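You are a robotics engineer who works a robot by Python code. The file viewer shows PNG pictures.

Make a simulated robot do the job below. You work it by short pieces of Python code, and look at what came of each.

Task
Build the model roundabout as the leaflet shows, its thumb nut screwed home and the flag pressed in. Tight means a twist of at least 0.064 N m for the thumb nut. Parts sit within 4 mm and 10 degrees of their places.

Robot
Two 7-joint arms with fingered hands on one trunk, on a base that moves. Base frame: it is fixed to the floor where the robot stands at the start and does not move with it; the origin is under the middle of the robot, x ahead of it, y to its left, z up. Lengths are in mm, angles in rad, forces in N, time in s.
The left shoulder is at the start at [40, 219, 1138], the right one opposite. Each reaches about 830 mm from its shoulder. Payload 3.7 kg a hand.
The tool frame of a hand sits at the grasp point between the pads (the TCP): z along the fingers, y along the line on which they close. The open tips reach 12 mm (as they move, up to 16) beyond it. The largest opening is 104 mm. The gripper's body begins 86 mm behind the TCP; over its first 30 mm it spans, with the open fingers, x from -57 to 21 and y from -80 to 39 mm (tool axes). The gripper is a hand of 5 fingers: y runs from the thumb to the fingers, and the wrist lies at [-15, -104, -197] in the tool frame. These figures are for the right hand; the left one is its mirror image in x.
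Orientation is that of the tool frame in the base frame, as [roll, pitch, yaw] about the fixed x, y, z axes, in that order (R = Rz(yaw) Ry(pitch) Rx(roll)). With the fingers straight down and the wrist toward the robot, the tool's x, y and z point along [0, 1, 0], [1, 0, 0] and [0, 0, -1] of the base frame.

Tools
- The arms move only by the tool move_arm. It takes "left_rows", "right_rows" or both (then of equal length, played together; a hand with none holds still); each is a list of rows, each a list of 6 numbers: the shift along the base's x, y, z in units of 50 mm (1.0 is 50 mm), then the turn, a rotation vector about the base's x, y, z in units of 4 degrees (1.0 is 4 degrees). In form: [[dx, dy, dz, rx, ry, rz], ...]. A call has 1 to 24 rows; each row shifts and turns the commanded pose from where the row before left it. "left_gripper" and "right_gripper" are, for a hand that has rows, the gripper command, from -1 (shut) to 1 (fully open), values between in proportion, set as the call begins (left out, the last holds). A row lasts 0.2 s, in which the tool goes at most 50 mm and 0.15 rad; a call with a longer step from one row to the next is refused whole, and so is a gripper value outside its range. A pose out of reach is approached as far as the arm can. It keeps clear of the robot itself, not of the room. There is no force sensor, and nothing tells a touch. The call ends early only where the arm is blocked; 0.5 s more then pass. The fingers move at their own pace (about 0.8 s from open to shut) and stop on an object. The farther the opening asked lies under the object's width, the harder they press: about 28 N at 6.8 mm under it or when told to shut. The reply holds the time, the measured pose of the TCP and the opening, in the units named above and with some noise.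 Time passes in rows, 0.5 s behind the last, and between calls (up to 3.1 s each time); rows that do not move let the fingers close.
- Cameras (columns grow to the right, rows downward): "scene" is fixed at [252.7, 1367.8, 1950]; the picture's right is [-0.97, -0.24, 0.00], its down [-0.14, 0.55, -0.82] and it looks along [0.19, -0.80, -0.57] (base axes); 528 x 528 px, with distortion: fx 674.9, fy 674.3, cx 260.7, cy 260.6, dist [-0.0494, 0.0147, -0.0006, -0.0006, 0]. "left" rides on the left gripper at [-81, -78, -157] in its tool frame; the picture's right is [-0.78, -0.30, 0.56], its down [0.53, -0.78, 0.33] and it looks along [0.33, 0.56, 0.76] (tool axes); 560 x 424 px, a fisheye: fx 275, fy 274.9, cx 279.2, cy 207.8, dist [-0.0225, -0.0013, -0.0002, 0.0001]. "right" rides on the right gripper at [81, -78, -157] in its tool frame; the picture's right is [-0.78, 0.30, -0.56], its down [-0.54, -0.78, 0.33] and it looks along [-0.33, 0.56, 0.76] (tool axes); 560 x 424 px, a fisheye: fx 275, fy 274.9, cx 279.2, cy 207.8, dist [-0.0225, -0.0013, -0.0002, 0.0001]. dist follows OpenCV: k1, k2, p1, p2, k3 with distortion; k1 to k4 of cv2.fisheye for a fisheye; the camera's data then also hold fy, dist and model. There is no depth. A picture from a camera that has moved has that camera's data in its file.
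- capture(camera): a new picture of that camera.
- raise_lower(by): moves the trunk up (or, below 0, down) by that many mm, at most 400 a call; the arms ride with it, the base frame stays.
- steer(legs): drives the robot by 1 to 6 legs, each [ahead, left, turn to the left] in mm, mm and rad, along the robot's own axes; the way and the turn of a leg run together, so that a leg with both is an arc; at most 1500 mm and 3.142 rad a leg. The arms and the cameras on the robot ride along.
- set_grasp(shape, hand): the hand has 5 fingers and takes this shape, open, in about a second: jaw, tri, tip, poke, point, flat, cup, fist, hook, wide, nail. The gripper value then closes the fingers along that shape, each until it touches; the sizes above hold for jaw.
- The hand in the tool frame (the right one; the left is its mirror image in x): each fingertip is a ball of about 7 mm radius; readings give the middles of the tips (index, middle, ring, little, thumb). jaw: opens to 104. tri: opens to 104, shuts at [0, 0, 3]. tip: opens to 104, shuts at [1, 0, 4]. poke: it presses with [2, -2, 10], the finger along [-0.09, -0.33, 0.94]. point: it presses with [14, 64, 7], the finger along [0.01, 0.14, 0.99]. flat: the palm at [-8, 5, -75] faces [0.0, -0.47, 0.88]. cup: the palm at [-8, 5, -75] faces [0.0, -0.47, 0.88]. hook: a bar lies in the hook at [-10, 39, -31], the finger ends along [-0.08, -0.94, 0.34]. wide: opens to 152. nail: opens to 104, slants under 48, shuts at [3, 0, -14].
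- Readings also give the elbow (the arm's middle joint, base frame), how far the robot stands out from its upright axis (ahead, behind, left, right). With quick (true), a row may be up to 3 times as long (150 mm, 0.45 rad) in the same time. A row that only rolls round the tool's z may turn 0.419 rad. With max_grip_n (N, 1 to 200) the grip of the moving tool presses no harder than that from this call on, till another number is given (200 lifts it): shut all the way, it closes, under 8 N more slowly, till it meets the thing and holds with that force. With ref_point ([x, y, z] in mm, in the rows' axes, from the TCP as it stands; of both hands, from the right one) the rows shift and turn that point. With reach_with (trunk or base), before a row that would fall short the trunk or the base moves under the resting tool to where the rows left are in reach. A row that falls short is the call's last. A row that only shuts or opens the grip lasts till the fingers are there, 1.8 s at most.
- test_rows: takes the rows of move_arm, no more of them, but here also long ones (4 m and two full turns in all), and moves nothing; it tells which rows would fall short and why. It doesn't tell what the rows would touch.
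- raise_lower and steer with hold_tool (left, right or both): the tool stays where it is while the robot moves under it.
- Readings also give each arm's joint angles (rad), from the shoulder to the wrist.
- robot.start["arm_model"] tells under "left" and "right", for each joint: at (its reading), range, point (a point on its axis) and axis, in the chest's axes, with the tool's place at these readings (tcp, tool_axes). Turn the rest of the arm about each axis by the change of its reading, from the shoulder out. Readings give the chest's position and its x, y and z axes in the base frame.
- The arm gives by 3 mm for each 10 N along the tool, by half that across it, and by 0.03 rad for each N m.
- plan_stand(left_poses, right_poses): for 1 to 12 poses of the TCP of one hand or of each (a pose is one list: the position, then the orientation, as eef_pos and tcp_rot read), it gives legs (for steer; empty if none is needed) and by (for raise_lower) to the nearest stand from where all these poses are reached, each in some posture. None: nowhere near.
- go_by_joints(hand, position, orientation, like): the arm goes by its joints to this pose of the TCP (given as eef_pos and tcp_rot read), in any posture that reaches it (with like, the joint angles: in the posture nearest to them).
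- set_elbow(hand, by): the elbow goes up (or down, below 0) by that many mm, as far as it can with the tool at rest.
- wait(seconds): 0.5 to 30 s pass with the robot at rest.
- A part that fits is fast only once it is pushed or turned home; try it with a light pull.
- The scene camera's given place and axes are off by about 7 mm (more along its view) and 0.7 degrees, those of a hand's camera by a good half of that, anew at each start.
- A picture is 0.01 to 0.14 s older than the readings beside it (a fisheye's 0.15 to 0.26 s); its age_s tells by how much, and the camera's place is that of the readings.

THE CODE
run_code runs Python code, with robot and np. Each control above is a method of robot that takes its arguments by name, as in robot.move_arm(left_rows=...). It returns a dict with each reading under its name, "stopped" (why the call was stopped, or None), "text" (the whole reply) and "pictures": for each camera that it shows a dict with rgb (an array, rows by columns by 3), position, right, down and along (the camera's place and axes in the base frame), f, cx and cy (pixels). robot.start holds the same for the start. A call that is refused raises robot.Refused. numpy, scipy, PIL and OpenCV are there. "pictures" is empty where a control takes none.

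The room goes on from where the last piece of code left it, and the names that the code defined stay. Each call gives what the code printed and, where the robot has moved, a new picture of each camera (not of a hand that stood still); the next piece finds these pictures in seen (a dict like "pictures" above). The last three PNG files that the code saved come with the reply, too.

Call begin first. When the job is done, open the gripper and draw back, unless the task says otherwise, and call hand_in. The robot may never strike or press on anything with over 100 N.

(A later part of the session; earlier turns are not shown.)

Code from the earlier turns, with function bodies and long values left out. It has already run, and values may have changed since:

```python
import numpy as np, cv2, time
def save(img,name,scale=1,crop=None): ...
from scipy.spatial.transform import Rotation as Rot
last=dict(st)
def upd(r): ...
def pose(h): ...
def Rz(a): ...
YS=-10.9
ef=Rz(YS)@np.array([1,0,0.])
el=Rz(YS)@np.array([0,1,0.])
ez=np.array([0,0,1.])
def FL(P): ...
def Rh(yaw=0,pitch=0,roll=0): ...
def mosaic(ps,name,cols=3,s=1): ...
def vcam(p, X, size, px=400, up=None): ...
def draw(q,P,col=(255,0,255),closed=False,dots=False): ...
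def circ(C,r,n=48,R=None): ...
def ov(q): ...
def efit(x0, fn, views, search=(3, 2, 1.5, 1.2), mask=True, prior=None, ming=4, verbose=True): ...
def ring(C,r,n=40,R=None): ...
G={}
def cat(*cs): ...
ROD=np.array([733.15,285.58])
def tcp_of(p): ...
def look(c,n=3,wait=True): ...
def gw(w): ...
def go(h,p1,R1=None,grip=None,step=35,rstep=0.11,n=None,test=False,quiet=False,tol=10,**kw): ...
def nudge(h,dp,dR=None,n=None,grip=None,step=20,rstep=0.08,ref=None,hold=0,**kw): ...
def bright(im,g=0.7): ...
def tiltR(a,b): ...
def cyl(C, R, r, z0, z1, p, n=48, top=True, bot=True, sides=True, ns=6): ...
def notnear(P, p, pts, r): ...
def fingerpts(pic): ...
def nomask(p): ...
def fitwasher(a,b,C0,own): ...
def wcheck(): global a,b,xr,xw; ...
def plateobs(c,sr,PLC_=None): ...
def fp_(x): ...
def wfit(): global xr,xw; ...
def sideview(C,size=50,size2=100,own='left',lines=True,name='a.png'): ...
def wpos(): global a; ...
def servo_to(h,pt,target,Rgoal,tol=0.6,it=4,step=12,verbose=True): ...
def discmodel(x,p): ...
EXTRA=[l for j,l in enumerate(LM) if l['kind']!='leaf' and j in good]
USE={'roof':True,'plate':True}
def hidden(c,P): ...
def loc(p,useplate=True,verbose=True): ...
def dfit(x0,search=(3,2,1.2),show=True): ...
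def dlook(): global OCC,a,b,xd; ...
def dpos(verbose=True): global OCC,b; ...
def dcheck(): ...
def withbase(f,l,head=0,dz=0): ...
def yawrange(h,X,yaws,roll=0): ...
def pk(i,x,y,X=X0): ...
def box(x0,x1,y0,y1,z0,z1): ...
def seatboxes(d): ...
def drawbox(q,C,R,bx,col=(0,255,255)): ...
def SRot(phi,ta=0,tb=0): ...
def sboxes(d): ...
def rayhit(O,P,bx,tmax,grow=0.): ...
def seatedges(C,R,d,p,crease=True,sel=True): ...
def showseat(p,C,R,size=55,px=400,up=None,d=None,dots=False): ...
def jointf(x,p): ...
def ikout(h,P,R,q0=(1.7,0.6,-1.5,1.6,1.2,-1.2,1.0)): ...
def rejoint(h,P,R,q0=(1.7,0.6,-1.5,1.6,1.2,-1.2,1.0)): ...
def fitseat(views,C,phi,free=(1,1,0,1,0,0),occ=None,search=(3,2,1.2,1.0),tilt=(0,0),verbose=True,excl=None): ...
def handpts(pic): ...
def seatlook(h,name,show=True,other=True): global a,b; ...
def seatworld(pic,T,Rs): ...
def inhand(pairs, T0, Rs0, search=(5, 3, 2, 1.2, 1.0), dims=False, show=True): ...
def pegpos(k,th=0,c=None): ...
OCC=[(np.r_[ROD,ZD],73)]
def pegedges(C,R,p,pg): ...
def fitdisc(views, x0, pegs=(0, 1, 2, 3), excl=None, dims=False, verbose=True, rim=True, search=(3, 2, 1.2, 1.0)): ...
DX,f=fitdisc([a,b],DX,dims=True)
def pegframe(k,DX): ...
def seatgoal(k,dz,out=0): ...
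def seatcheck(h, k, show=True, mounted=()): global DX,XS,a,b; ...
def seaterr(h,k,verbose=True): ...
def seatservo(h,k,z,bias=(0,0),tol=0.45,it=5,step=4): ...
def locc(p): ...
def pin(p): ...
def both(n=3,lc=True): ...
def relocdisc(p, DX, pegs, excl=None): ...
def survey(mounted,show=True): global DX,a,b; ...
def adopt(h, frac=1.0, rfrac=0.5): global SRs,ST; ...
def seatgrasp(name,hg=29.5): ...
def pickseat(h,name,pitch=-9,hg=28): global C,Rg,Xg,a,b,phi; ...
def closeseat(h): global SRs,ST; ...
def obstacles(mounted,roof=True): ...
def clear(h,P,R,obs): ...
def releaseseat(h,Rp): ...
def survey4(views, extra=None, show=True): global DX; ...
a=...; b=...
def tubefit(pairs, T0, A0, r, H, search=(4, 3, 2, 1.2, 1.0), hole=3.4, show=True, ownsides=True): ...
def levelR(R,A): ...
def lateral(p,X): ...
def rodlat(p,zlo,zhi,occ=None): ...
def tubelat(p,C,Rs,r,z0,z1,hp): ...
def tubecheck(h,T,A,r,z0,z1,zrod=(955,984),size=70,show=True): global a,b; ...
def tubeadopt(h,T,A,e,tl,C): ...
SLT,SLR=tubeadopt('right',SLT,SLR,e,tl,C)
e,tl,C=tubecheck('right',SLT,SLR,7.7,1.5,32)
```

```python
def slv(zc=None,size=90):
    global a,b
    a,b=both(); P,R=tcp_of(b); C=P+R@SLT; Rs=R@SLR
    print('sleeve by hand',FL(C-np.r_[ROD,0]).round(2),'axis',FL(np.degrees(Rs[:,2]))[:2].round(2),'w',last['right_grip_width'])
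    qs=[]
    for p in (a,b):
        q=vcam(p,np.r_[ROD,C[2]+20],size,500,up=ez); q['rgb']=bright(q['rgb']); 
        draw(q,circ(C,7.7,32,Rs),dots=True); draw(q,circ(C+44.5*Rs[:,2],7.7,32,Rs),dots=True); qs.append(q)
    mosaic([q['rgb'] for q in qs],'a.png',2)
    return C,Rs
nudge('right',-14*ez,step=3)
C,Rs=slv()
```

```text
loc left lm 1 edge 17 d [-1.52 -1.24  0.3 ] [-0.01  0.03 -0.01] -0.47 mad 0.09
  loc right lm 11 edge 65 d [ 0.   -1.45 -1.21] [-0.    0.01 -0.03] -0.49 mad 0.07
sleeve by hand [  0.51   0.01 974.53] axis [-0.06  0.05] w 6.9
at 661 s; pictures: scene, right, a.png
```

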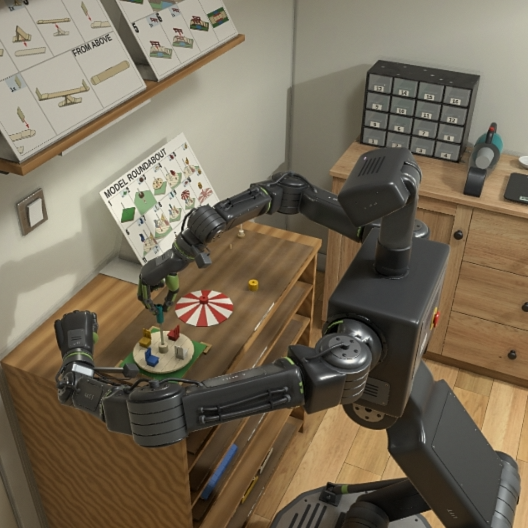

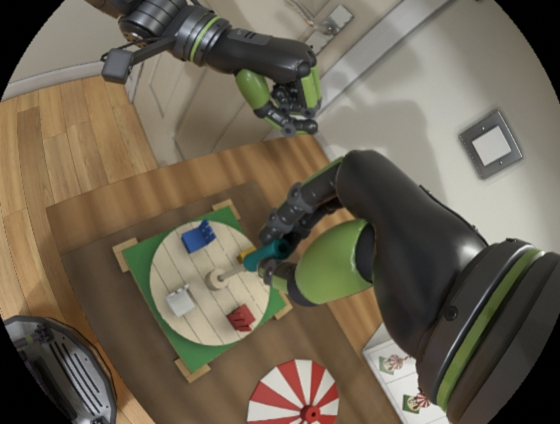

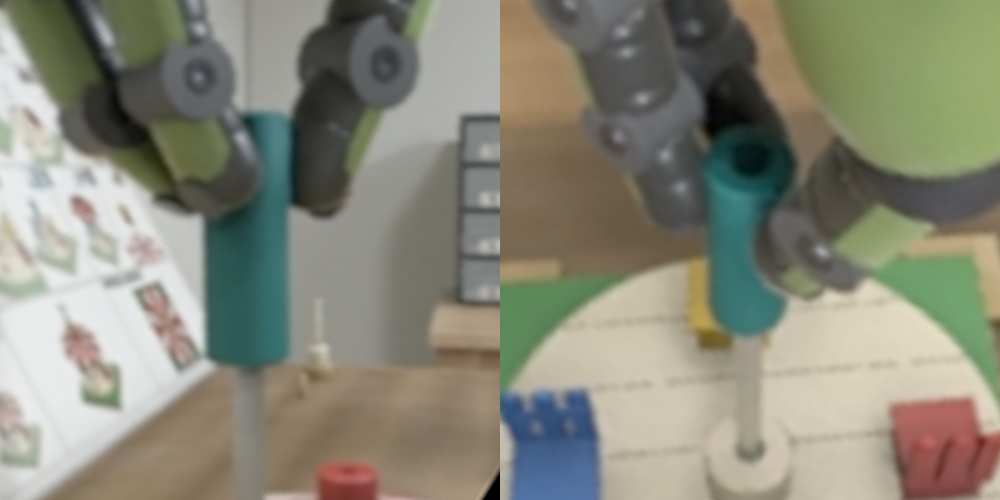

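```python
for i in range(2):
    d=C[:2]-ROD
    nudge('right',np.r_[-0.6*d,-20],step=4)
    C,Rs=slv()
```

```text
  loc left lm 1 edge 17 d [-1.5  -1.18  0.14] [-0.01  0.02 -0.01] -0.46 mad 0.11
  loc right lm 8 edge 61 d [ 0.53 -1.28 -1.03] [ 0.   -0.   -0.03] -0.47 mad 0.1
sleeve by hand [ -0.14   0.79 953.31] axis [-0.12  0.1 ] w 7.4
  loc left lm 1 edge 17 d [-1.53 -1.28  0.32] [-0.01  0.03 -0.01] -0.46 mad 0.08
  loc right lm 8 edge 59 d [-0.19 -0.18 -1.02] [0.03 0.02 0.01] -0.49 mad 0.07
sleeve by hand [ -0.12   0.07 935.37] axis [-0.07  0.12] w 5.4
at 665 s; pictures: scene, right, a.png
```

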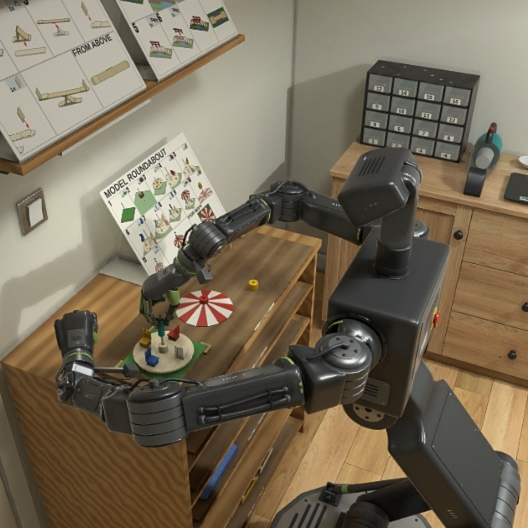

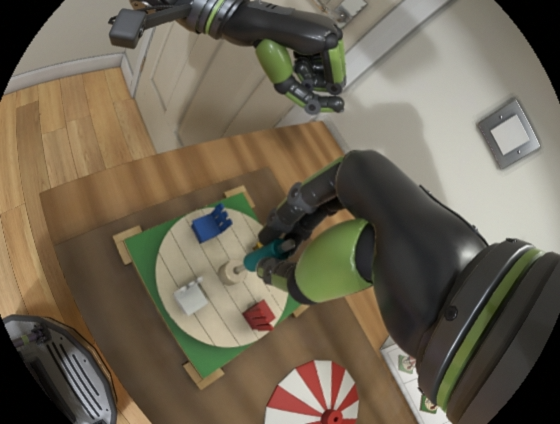

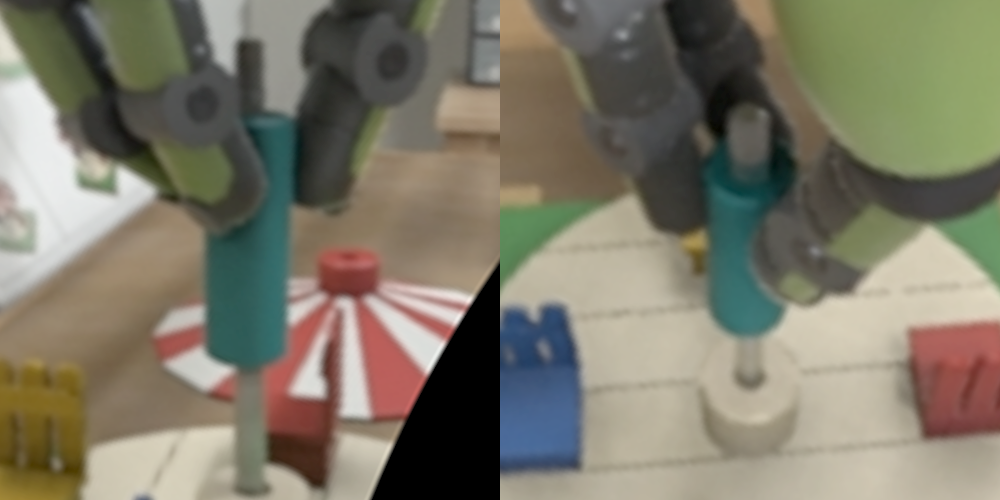

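```python
def slv(zc=None,size=90):
    global a,b
    a,b=both(); P,R=tcp_of(b); C=P+R@SLT; Rs=R@SLR
    print('sleeve by hand',FL(C-np.r_[ROD,0]).round(2),'axis',FL(np.degrees(Rs[:,2]))[:2].round(2),'w',last['right_grip_width'])
    qs=[]
    for p in (a,b):
        q=vcam(p,np.r_[ROD,C[2]+20],size,500,up=ez); q['rgb']=bright(q['rgb']); 
        draw(q,circ(C,7.7,16,Rs),dots=True); draw(q,circ(C+44.5*Rs[:,2],7.7,16,Rs),dots=True); qs.append(q)
    mosaic([ov(q) for q in qs],'a.png',2)
    return C,Rs
d=C[:2]-ROD
nudge('right',np.r_[-0.6*d,-(C[2]-912)],step=4)
C,Rs=slv()
print(last['right_fingertips'])
```

```text
loc left lm 1 edge 16 d [-1.46 -1.2   0.31] [-0.01  0.03 -0.01] -0.46 mad 0.09
  loc right lm 7 edge 53 d [ 0.52 -1.86 -1.09] [-0.   -0.   -0.03] -0.55 mad 0.07
sleeve by hand [ -0.45  -0.28 911.49] axis [-0.04  0.1 ] w 5.1
[[9.4, 9.5, 3.2], [-8.8, 9.5, 3.1], [-25.8, -4.0, -64.5], [-37.1, -5.1, -71.0], [0.6, -12.6, 3.1]]
at 667 s; pictures: scene, right, a.png
```

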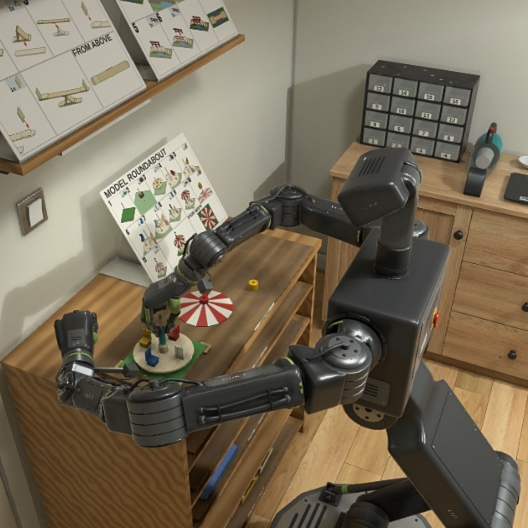

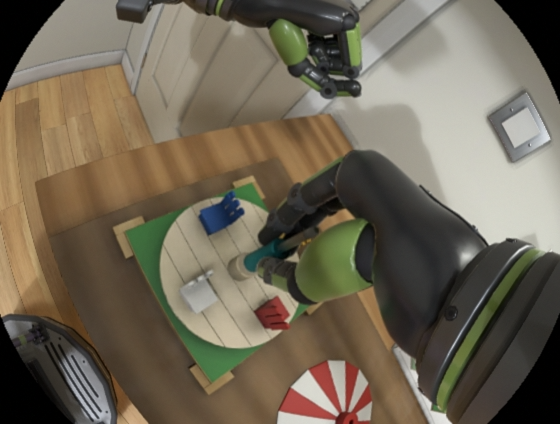

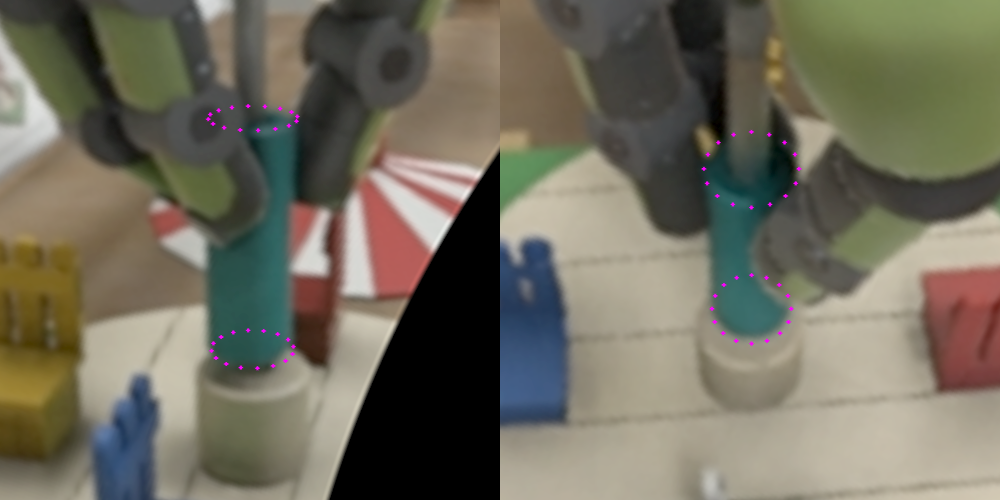

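```python
nudge('right',-3.2*ez,step=2)
C,Rs=slv()
nudge('right',[0,0,0],n=3,grip=gw(28))
print(last['right_fingertips'])
C,Rs=slv()
```

```text
loc left lm 1 edge 16 d [-1.31 -0.99 -0.05] [-0.01  0.02 -0.01] -0.43 mad 0.04
  loc right lm 7 edge 52 d [ 0.08 -0.73 -0.67] [-0.    0.   -0.04] -0.56 mad 0.09
sleeve by hand [ -1.32   0.18 908.21] axis [-0.03  0.06] w 5.1
[[8.3, 21.0, 4.5], [-9.0, 22.3, 4.4], [-24.8, -7.2, -55.7], [-35.6, -8.0, -61.4], [0.6, -23.2, 2.6]]
  loc left lm 1 edge 17 d [-1.35 -1.05 -0.04] [-0.01  0.02 -0.01] -0.42 mad 0.06
  loc right lm 7 edge 49 d [ 0.17 -0.81 -0.58] [-0.    0.   -0.04] -0.54 mad 0.06
sleeve by hand [ -1.43   0.26 908.11] axis [-0.03  0.05] w 28.7
at 671 s; pictures: scene, right, a.png
```

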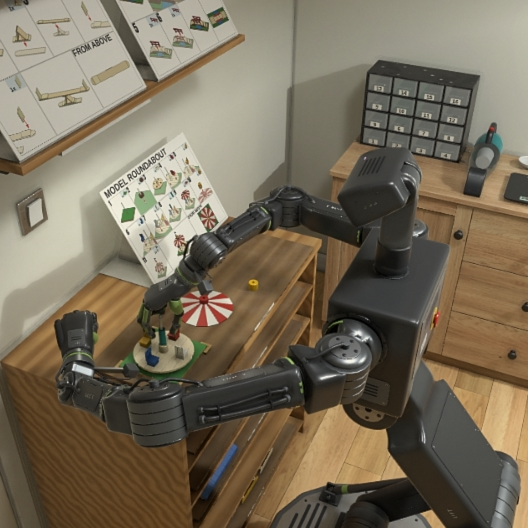

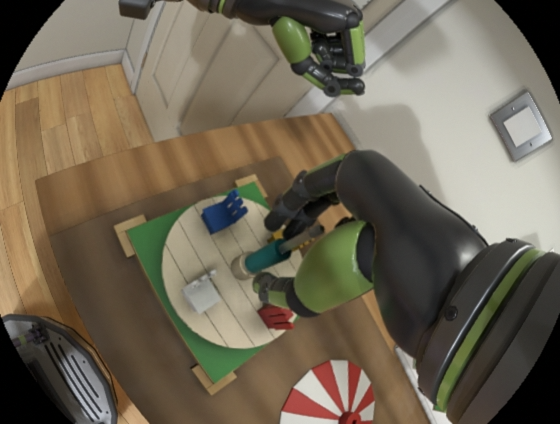

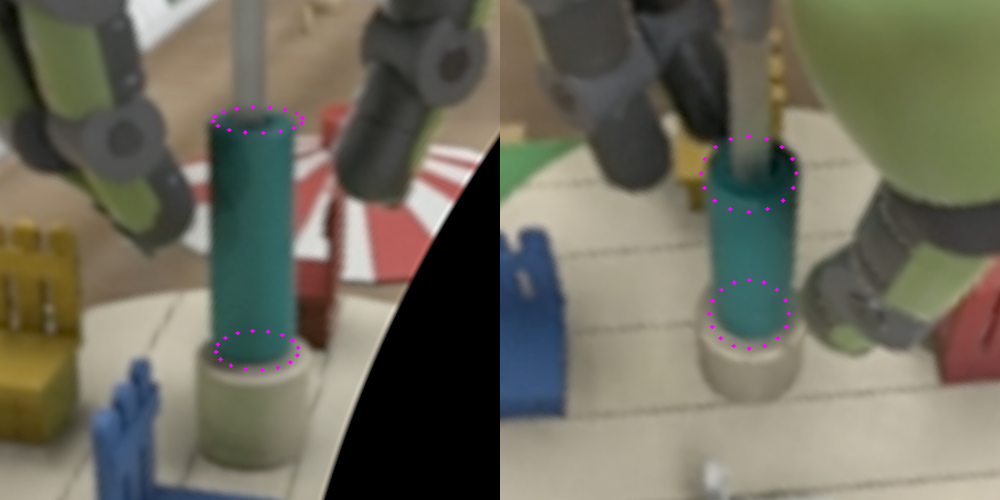

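```python
nudge('right',80*ez+1.0*ef,step=10)
a,b=both()
def slfit(x,p):
    return cyl(np.r_[ROD+x[:2],x[2]],np.eye(3),7.75,-40,0,p,bot=False)
x=efit([0,0,952.5],slfit,[a,b]); print(x)
qs=[]
for p in (a,b):
    q=vcam(p,np.r_[ROD,945],130,600,up=ez); q['rgb']=bright(q['rgb']); draw(q,circ(np.r_[ROD+x[:2],x[2]],7.75,16),dots=True); qs.append(q)
mosaic([ov(q) for q in qs],'a.png',2)
```

```text
loc left lm 1 edge 19 d [-1.37 -1.06  0.06] [-0.01  0.03 -0.01] -0.45 mad 0.04
  loc right lm 12 edge 62 d [ 0.32  0.28 -1.27] [ 0.04  0.01 -0.05] -0.51 mad 0.07
  n [52, 39] mad 0.164
[ -0.47  -0.5  951.31]
at 673 s; pictures: scene, right, a.png
```

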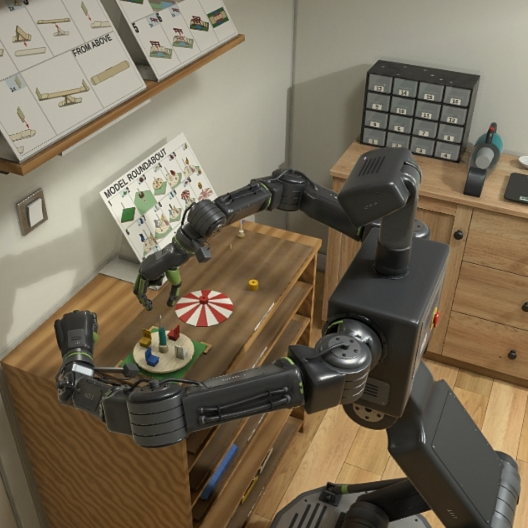

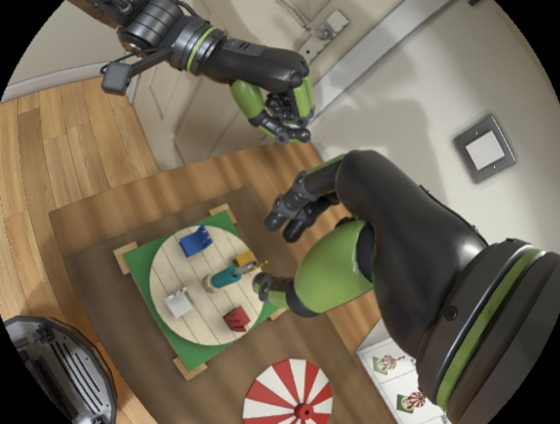

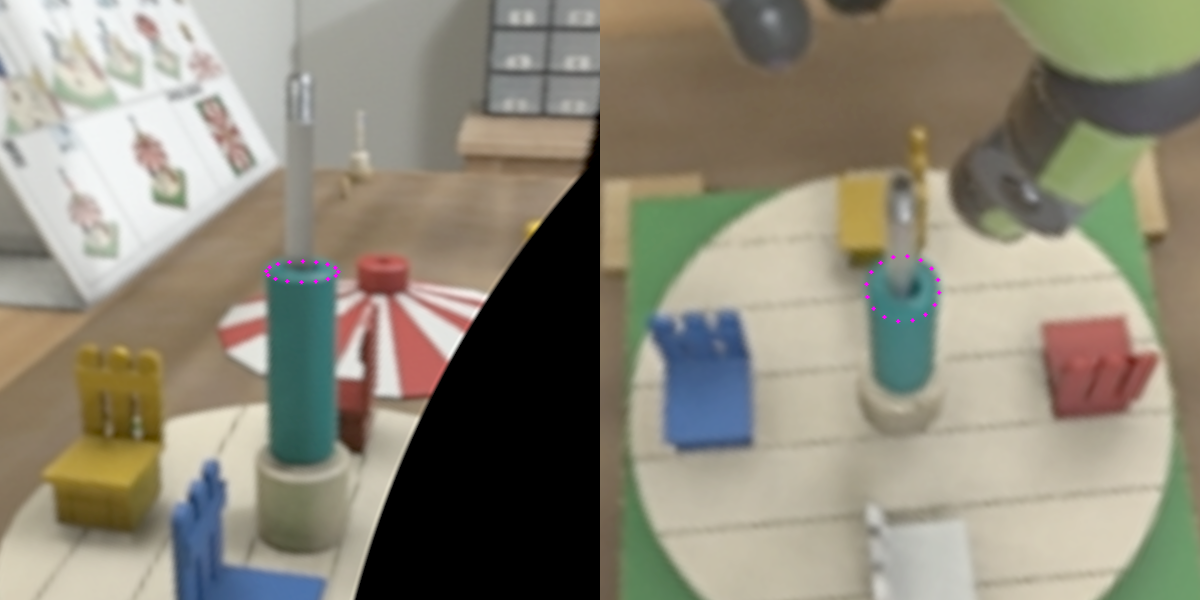

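```python
r_=survey4([a,b])
print(G['roofhub'],G['nut'],[k for k in G])
print(FL(pose('right')[0]),FL(pose('left')[0]),last['right_joint angles'],last['left_joint angles'])
```

```text
 seat 0 vs ideal (fwd,in,up) [ 0.09 -0.51 -0.5 ] yaw 0.1
 seat 1 vs ideal (fwd,in,up) [ 0.67  0.1  -0.17] yaw -1.4
 seat 2 vs ideal (fwd,in,up) [ 0.97 -0.15 -0.39] yaw -1.5
 seat 3 vs ideal (fwd,in,up) [  1.93   2.72 -13.25] yaw 2.6
theta 1.58
[700.34  81.02 893.92  11.58   3.21] [598.58 -31.39 882.29  12.44   3.06] ['washer', 'nut', 'sleeve', 'plate', 'rod', 'disc', 'roofhub', 'washer2']
[ 664.19  419.87 1028.4 ] [799.84 515.55 991.  ] [1.656, 0.271, -1.41, 1.658, 1.192, -1.229, 0.84] [1.656, 0.855, -2.159, 1.339, 0.997, 0.735, 0.656]
at 673 s; pictures: a.png
```

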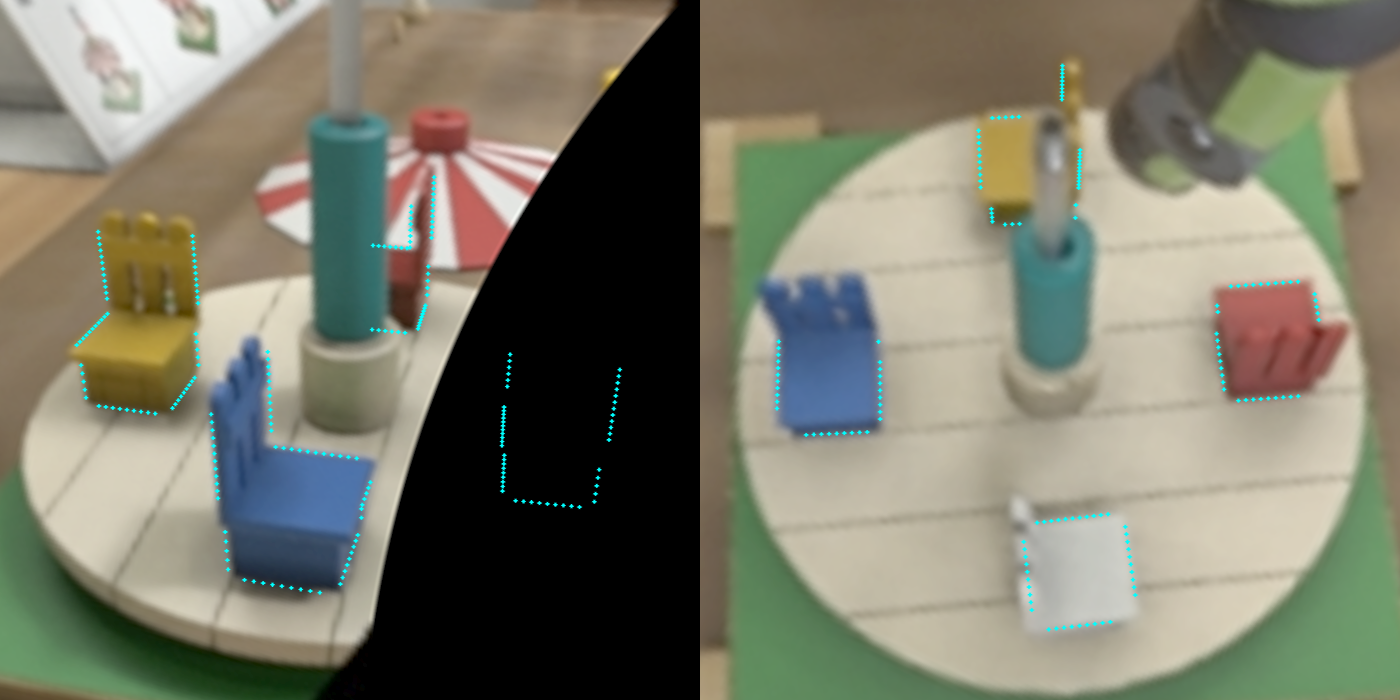

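```python
print(USE, OCC); print([ (l['kind'],FL(l['X']).round()) for l in EXTRA])
RH=G['roofhub'][:3].copy()
rv=[b]
go('right',RH+np.array([0,0,130]),Rh(35),grip=gw(42))
p=loc(look('right')); rv.append(p)
go('right',RH+np.array([0,0,45]),Rh(14))
p=loc(look('right')); rv.append(p)
qs=[vcam(p,RH-[0,0,15],190,600) for p in [a]+rv[1:]]
mosaic([bright(q['rgb']) for q in qs],'a.png',3)
```

```text
{'roof': True, 'plate': True} [(array([733.15, 285.58, 888.3 ]), 73)]
[('plate', array([742., 505., 869.])), ('plate', array([742., 348., 869.])), ('plate', array([592., 347., 869.])), ('plate', array([591., 504., 869.])), ('roof', array([659., 142., 864.])), ('roof', array([632., 152., 864.])), ('roof', array([610., 172., 863.])), ('roof', array([598., 198., 864.])), ('roof', array([598., 228., 863.])), ('roof', array([610., 254., 864.])), ('roof', array([685., 289., 863.])), ('roof', array([711., 278., 863.])), ('roof', array([732., 257., 864.])), ('roof', array([743., 232., 864.])), ('roof', array([742., 202., 865.])), ('roof', array([733., 177., 865.])), ('roof', array([713., 155., 865.])), ('roof', array([689., 144., 864.]))]
right at [ 671.4  211.  1023.1] err [-1.1 -0.8 -0.8] rot err [0.4 0.3 0.3] w 41.5
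  loc right lm 13 edge 66 d [ 0.06  0.5  -0.19] [ 0.04  0.   -0.05] -0.48 mad 0.05
right at [675.  211.6 939.6] err [ 2.5 -0.8  0.7] rot err [-0.4  0.1  0.1] w 41.5
  loc right lm 30 edge 53 d [-0.64  0.12  0.81] [ 0.01 -0.01 -0.09] -0.55 mad 0.05
at 678 s; pictures: scene, right, a.png
```

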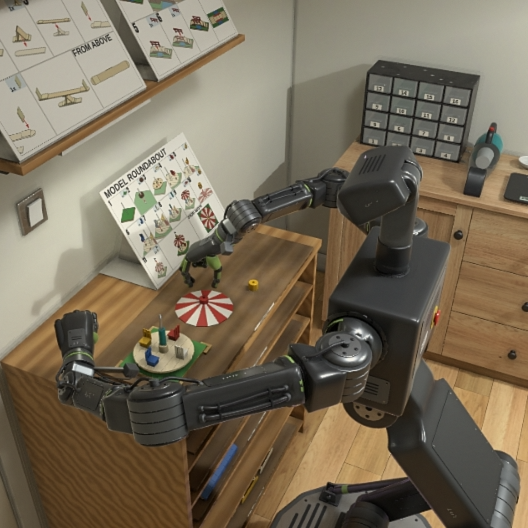

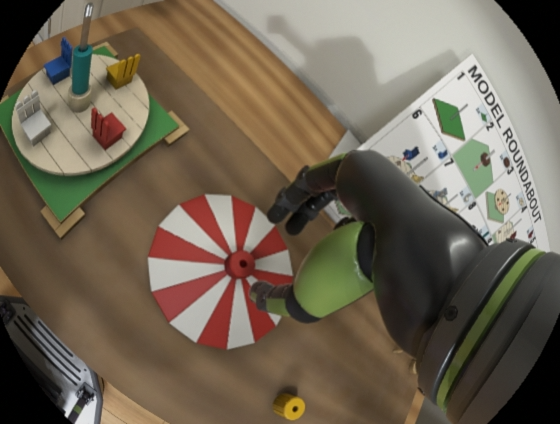

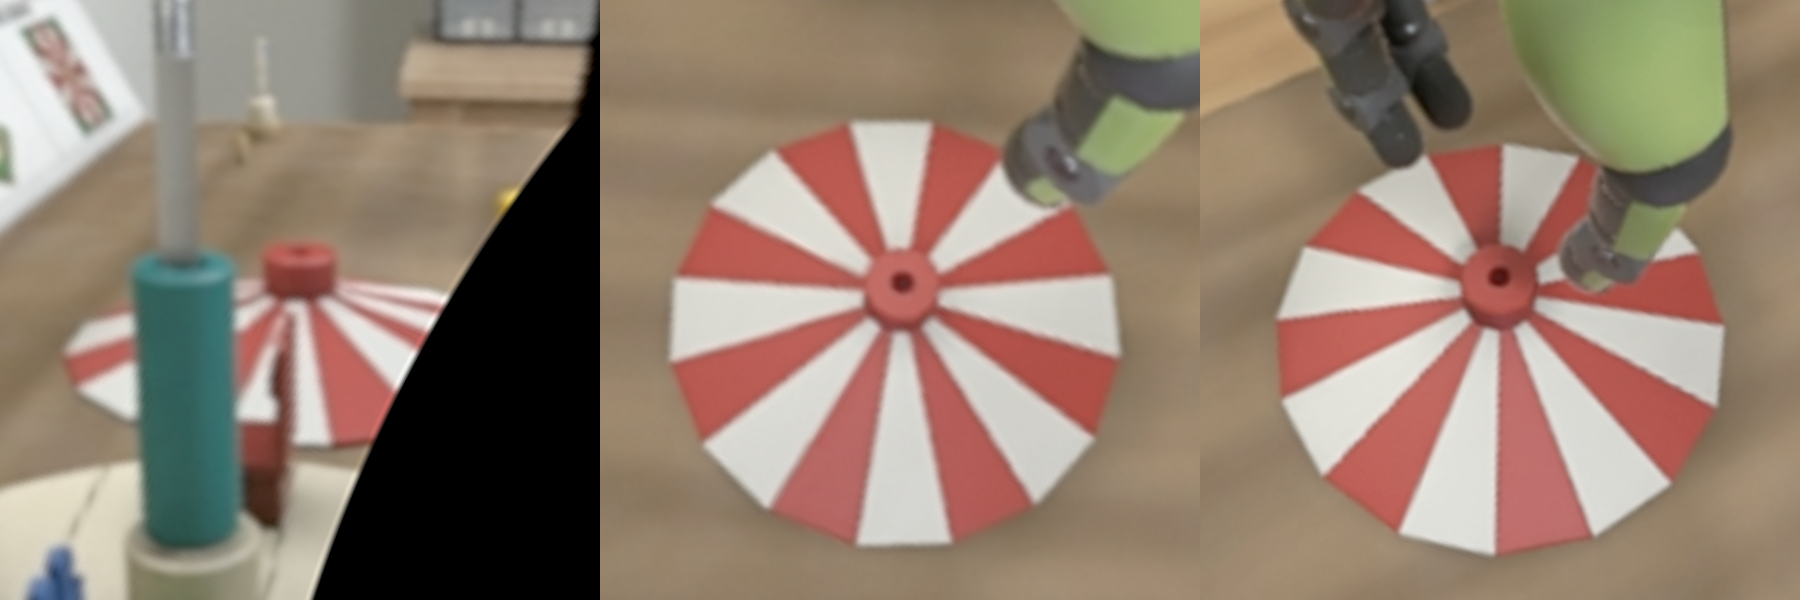

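```python
def roofR(phi,tx=0,ty=0):
    # columns: x along a red stripe, z up; phi from +f toward +l
    return Rot.from_rotvec(np.radians(tx*ef+ty*el)).as_matrix()@Rz(YS+phi)
def roofedges(C,Rr,D,p,rim=True,hub=True):
    # C hub top centre; D=(R, rim depth, apex depth, hub r, hole r)
    Rv,dr,da,rh,ho=D; o=[]
    an=np.radians(11.25+22.5*np.arange(16)); E=np.c_[np.cos(an),np.sin(an),np.zeros(16)]
    V=C+(E*Rv-[0,0,dr])@Rr.T; A_=C-da*Rr[:,2]
    cam=p['position']
    for k in range(16):
        t=np.linspace(0.24,0.95,9)[:,None]; P=A_+(V[k]-A_)*t; T=np.tile((V[k]-A_)/np.linalg.norm(V[k]-A_),(9,1))
        n1=np.cross(V[k]-A_,V[(k+1)%16]-A_); n1/=np.linalg.norm(n1); d=cam-V[k]; vis=(n1@d)/np.linalg.norm(d)>0.12
        o.append((P,T,np.full(9,vis)&notnear(P,p,[C-Rr[:,2]*z for z in (0,4,8)],rh+1.5)))
        if rim:
            t=np.linspace(0.15,0.85,4)[:,None]; P=V[k]+(V[(k+1)%16]-V[k])*t; T=np.tile((V[(k+1)%16]-V[k]),(4,1)); T=T/np.linalg.norm(T,axis=1)[:,None]
            o.append((P,T,np.full(4,vis)&notnear(P,p,[C-Rr[:,2]*z for z in (0,4,8)],rh+1.5)))
    if hub:
        P,T,E_=ring(C,ho,16,Rr); v=cam-C; o.append((P,T,np.full(16,v@Rr[:,2]>0.5*np.linalg.norm(v))))
        o.append(cyl(C,Rr,rh,-9,-0.5,p,32,bot=False))
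    return cat(*o)
def f(x,p):
    P,T,s=roofedges(x[:3],roofR(*x[3:6]),x[6:],p)
    if p['name']=='left': s=s&notnear(P,p,[np.r_[ROD,z] for z in range(900,953,4)],10)&notnear(P,p,[pegframe(0,DX)[0]+[0,0,z]-9*pegframe(0,DX)[1][:,0] for z in range(0,40,5)],12)
    return P,T,s
x=efit(np.r_[RH,24,0,0,75,30,7,11.7,3.2],f,[a]+rv[1:],search=(4,3,2,1.2,1.0),prior=[5]*3+[10,3,3]+[5]*3+[1,1])
print(FL(x[:3]),x[3:])
ims=[]
for p in [a]+rv[1:]:
    q=vcam(p,RH-[0,0,15],170,600); q['rgb']=bright(q['rgb']); P,T,s=f(x,p); draw(q,P[s],(0,255,255),dots=True); ims.append(ov(q))
mosaic(ims,'a.png',3); RX=x.copy()
```

```text
n [68, 243, 210] mad 0.119
[672.3  212.14 894.29] [24.16 -0.06  0.06 75.06 31.85  9.33 11.72  3.33]
at 678 s; pictures: a.png
```

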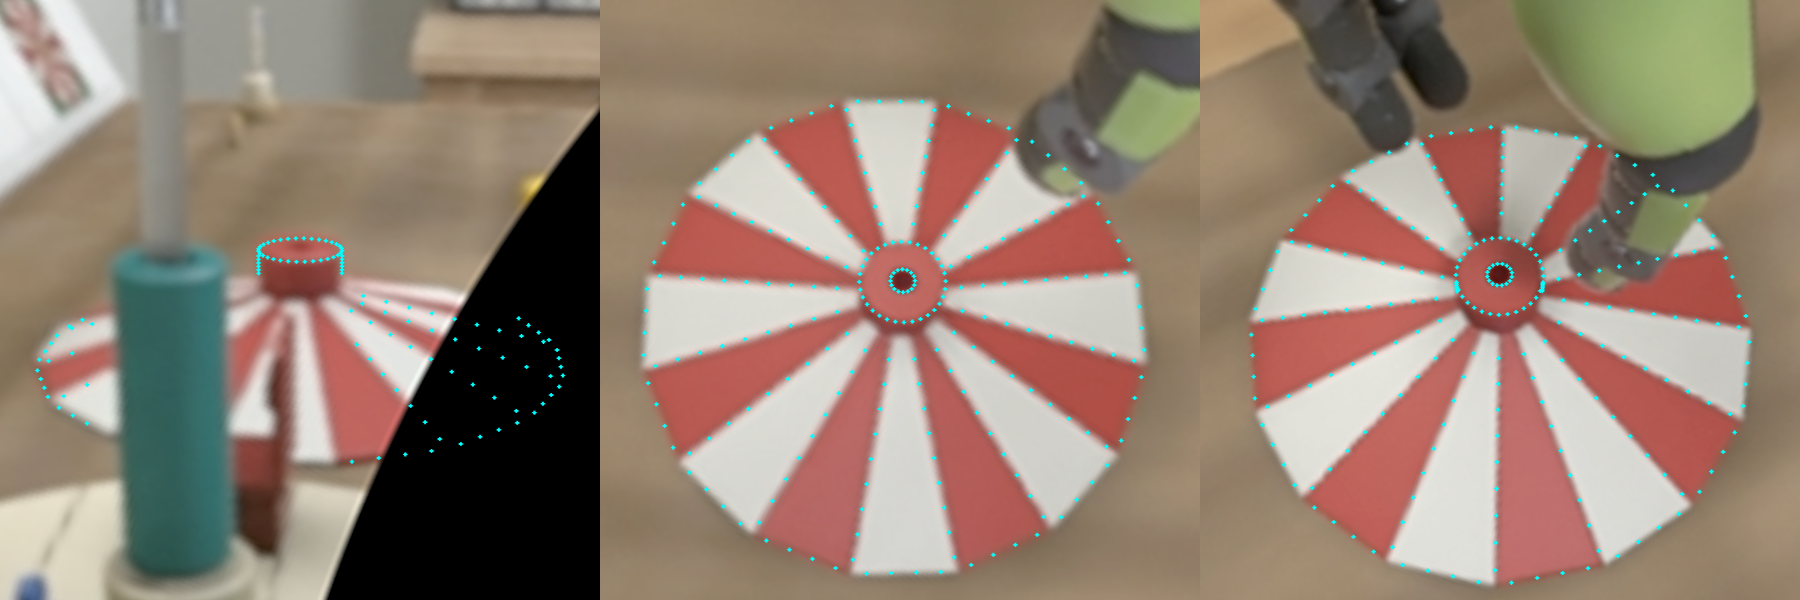

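```python
RH=RX[:3].copy(); RD_=RX[6:].copy(); PHB=np.array([0.2,0.3,3.3])
nudge('right',[0,0,0],n=2,grip=gw(35))
p=servo_to('right',PHB,RH+[0,0,14],Rh(14),tol=0.7)
p=servo_to('right',PHB,RH-[0,0,5.0],Rh(14),tol=0.6,step=5)
print(last['right_fingertips'])
a,b=both()
qs=[vcam(a,RH,80,600),vcam(b,RH,80,600)]
mosaic([bright(q['rgb']) for q in qs],'a.png',2)
```

```text
servo err [ -2.49   1.14 -27.88] 0.38
  servo err [ 0.72 -0.86  0.95] 0.23
  servo err [-1.67  0.25 -0.04] 0.21
  servo err [ 0.95 -0.75  1.12] 0.21
  servo err [  0.86  -0.7  -17.96] 0.22
  servo err [-0.6  -0.18  0.13] 0.19
  servo err [-0.65 -0.15 -0.1 ] 0.19
  servo err [ 0.21  0.35 -0.04] 0.17
[[8.9, 25.6, 3.8], [-9.0, 24.7, 4.1], [-24.8, -7.2, -55.7], [-35.6, -8.0, -61.4], [-0.2, -26.2, 2.8]]
  loc left lm 1 edge 18 d [-0.53 -0.29  0.03] [-0.    0.01 -0.01] -0.42 mad 0.06
  loc right lm 43 edge 46 d [-0.34  0.06 -0.62] [ 0.04 -0.   -0.1 ] -0.59 mad 0.07
at 688 s; pictures: scene, right, a.png
```

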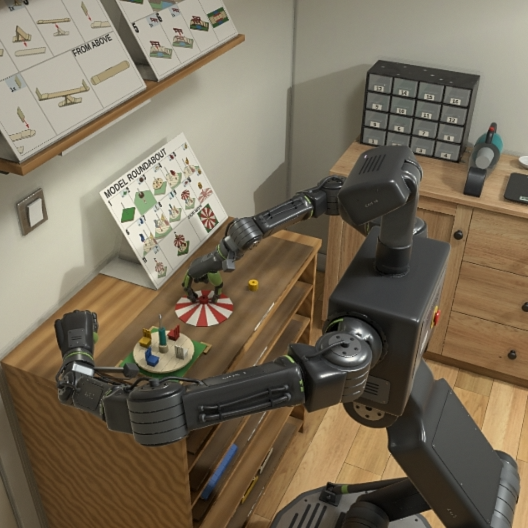

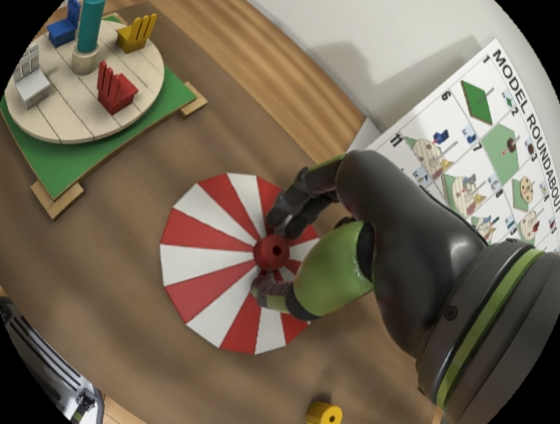

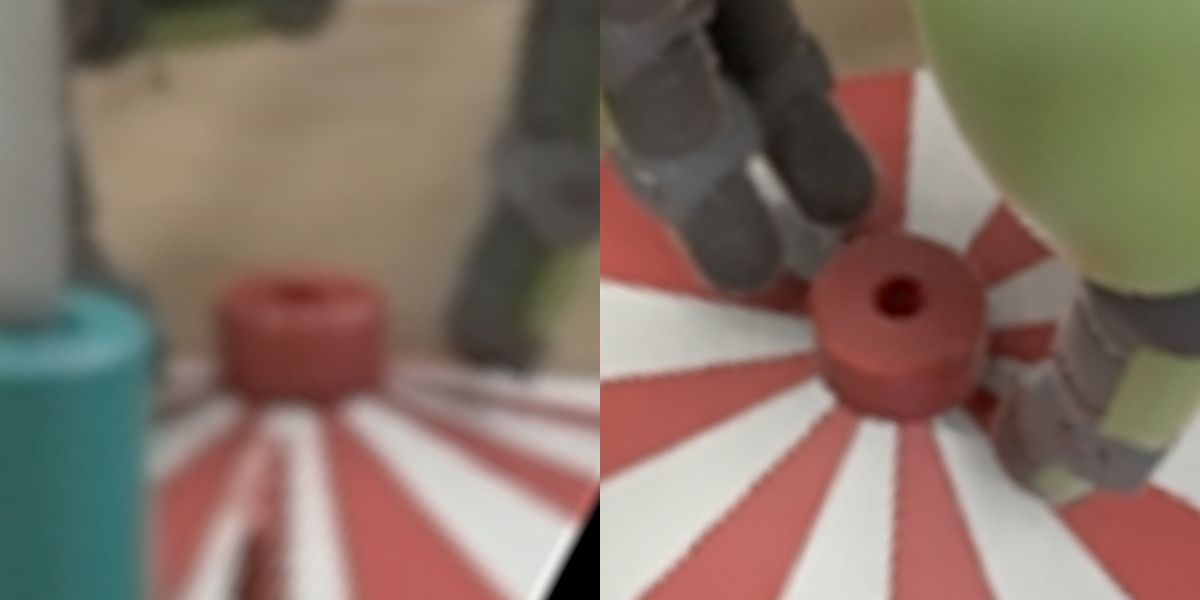

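```python
USE['roof']=False
nudge('right',[0,0,0],n=5,grip=-1,max_grip_n=10)
print(last['right_fingertips'],last['right_grip_width'])
def rooffit(views,C0,R0,own=None,search=(4,3,2,1.2,1.0),show=True,extra=None,size=170):
    hp=handpts(own) if own is not None else []
    def f(x,p):
        Rr=Rot.from_rotvec(np.radians(x[3:6])).as_matrix()@R0
        P,T,s=roofedges(x[:3],Rr,RD_,p)
        if len(hp): s=s&notnear(P,p,hp,9)
        if extra: s=s&extra(P,p)
        return P,T,s
    x=efit(np.r_[C0,0,0,0],f,views,search=search,prior=[8]*3+[10]*3)
    Rr=Rot.from_rotvec(np.radians(x[3:6])).as_matrix()@R0
    phi=np.degrees(np.arctan2(Rr[:,0]@el,Rr[:,0]@ef))
    print('roof top',FL(x[:3]).round(2),'lean f,l',np.degrees([Rr[:,2]@ef,Rr[:,2]@el]).round(2),'phi',phi.round(2))
    if show:
        ims=[]
        for p in views:
            q=vcam(p,x[:3]-[0,0,15],size,600); q['rgb']=bright(q['rgb']); P,T,s=f(x,p); draw(q,P[s],(0,255,255),dots=True); ims.append(ov(q))
        mosaic(ims,'a.png',len(ims))
    return x[:3],Rr
b=loc(look('right'))
C,Rr=rooffit([b],RH,roofR(24.16),b)
```

```text
[[8.9, 13.7, 4.5], [-8.9, 13.8, 3.5], [-24.7, -5.5, -63.3], [-35.9, -6.3, -68.3], [0.0, -16.7, 3.7]] 15.2
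  loc right lm 36 edge 47 d [-0.11 -0.19 -0.54] [ 0.07  0.01 -0.07] -0.59 mad 0.07
  n [120] mad 0.104
roof top [672.1  211.61 894.55] lean f,l [ 0.25 -0.08] phi 24.87
at 690 s; pictures: scene, right, a.png
```

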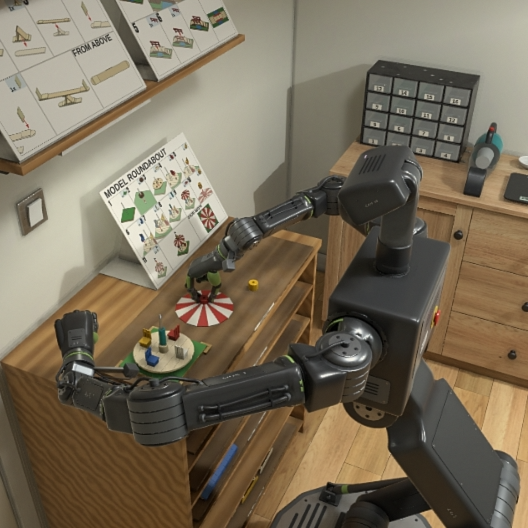

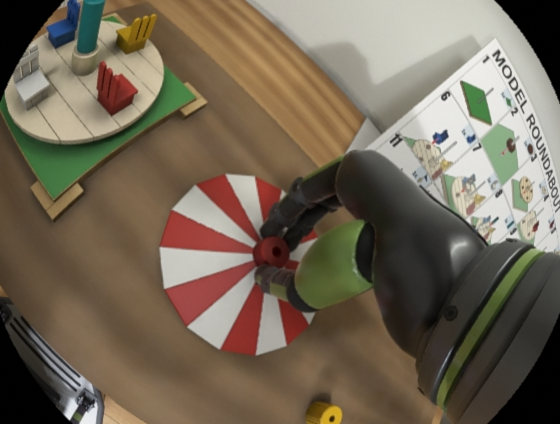

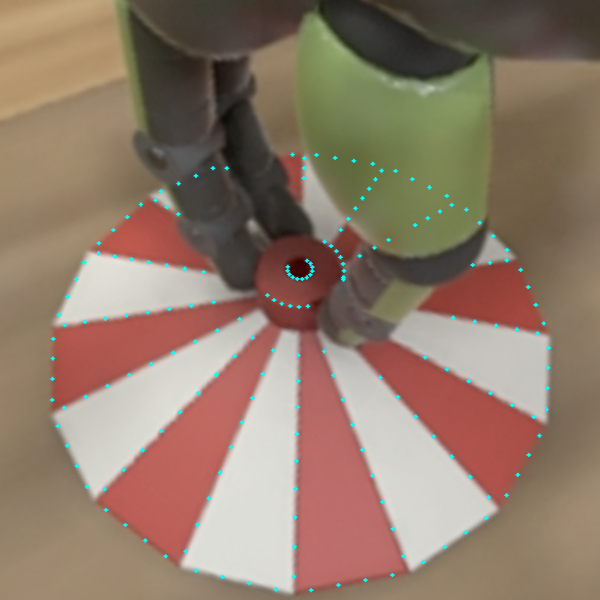

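```python
P,R=tcp_of(b); RT=R.T@(C-P); RA=R.T@Rr; print(RT)
nudge('right',8*ez,step=3)
b=loc(look('right')); P,R=tcp_of(b)
C,Rr=rooffit([b],P+R@RT,R@RA,b); RT=R.T@(C-P); RA=R.T@Rr; print(RT,last['right_fingertips'])
```

```text
[ 0.14 -0.05 -1.49]
  loc right lm 31 edge 48 d [-0.21  0.02 -0.31] [ 0.09 -0.03 -0.18] -0.64 mad 0.06
  n [122] mad 0.109
roof top [671.96 212.34 902.78] lean f,l [ 2.1  -0.88] phi 26.53
[ 0.05  0.16 -1.25] [[8.9, 13.7, 4.5], [-8.9, 13.8, 3.5], [-24.7, -4.6, -65.5], [-37.3, -5.9, -70.9], [0.0, -16.7, 3.7]]
at 692 s; pictures: scene, right, a.png
```

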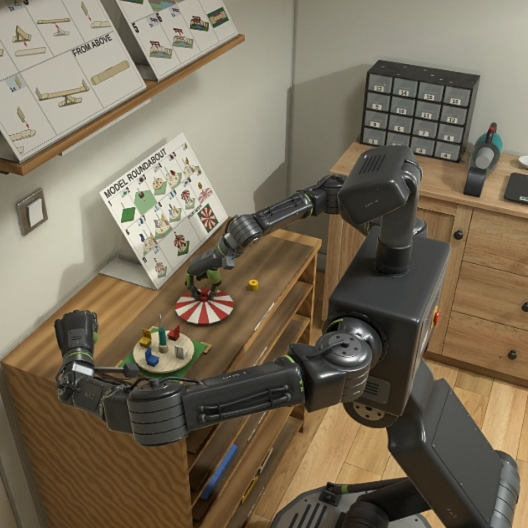

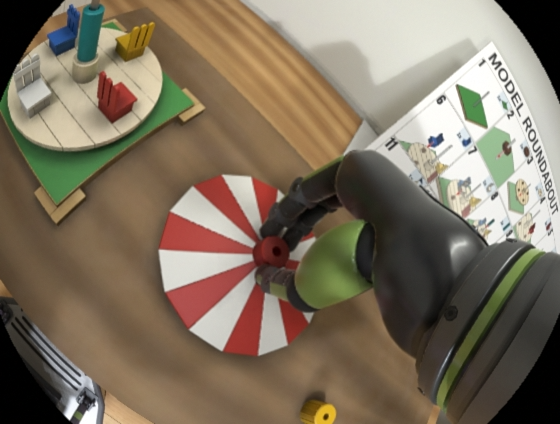

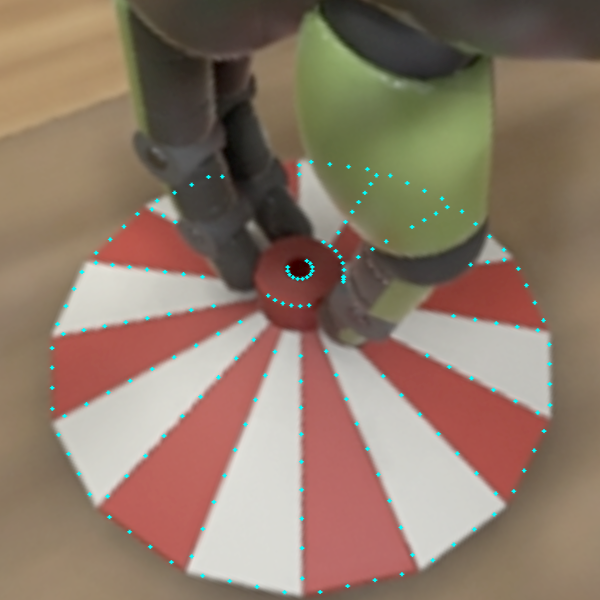

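```python
def roofupd(show=True,others=()):
    global b,RT,RA,C,Rr
    b=loc(look('right')); P,R=tcp_of(b)
    C,Rr=rooffit([b]+list(others),P+R@RT,R@RA,b,show=show); RT=R.T@(C-P); RA=R.T@Rr; print('in tool',RT,np.degrees(RA[:2,2]).round(2))
    return P,R
print(np.degrees(RA[:2,2]))
upd(robot.wait(4))
roofupd()
```

```text
[-1.22  1.97]
Traceback (most recent call last):
  File "code139", line 7, in <module>
    upd(robot.wait(4))
        ~~~~~~~~~~^^^
TypeError: Robot.__getattr__.<locals>.call() takes 0 positional arguments but 1 was given
at 692 s; pictures: none, as the robot has not moved
```

```python
upd(robot.wait(seconds=4))
roofupd(); print(last['right_fingertips'])
```

```text
loc right lm 31 edge 48 d [-0.19  0.04 -0.25] [ 0.09 -0.03 -0.18] -0.63 mad 0.05
  n [121] mad 0.098
roof top [671.47 212.23 903.11] lean f,l [ 0.18 -0.15] phi 26.47
in tool [ 0.04 -0.36 -1.63] [-0.04  0.29]
[[8.2, 13.4, 4.2], [-9.3, 13.2, 4.3], [-24.7, -4.6, -65.5], [-37.3, -5.9, -70.9], [0.0, -16.7, 3.7]]
at 696 s; pictures: scene, a.png
```

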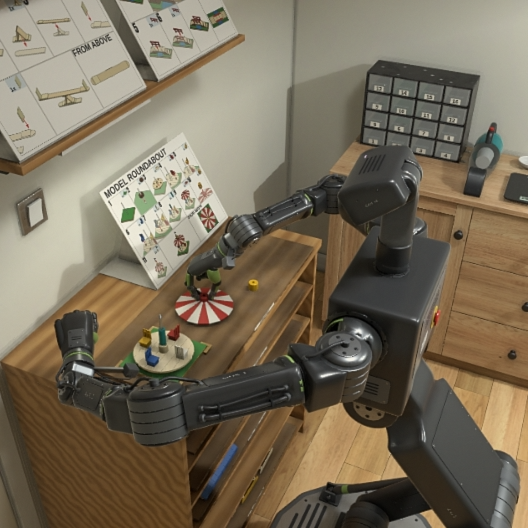

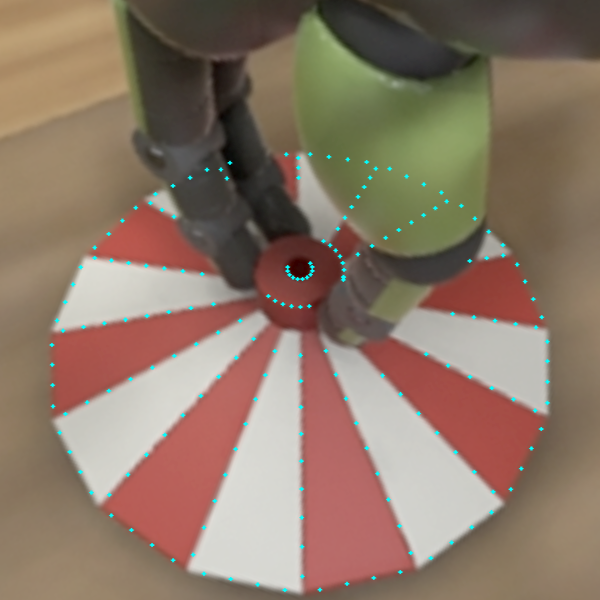

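```python
go('right',pose('right')[0]+np.array([0,0,150]),step=15)
go('right',np.r_[ROD,1050]-60*el,Rh(32.5),step=15)
OCC0=list(OCC)
def setocc():
    global OCC
    P,R=pose('right'); C_=P+R@RT; OCC=OCC0+[(C_-[0,0,32],80),(C_-[0,0,20],45)]
setocc()
roofupd()
a=locc(look('left'))
q=vcam(a,C-[0,0,30],220,900); save(bright(q['rgb']),'b.png')
print(FL(a['position']))
```

```text
right at [ 670.1  211.2 1051.1] err [-2.3 -1.4 -0.3] rot err [0. 0. 0.] w 15.6
right at [ 667.4  361.9 1049.6] err [ 2.   2.5 -0.4] rot err [-0.1  0.1 -0.4] w 15.5
  loc right lm 9 edge 40 d [-0.06  0.21 -0.69] [ 0.02  0.02 -0.01] -0.42 mad 0.05
  n [122] mad 0.189
roof top [ 667.3   361.13 1049.49] lean f,l [ 2.22 -1.3 ] phi 43.63
in tool [-0.27 -0.07 -1.35] [-2.24  0.99]
  loc left lm 1 edge 19 d [-0.84 -0.48 -0.03] [-0.01  0.02 -0.  ] -0.42 mad 0.05
[ 626.5   601.73 1008.03]
at 703 s; pictures: scene, right, a.png, b.png
```

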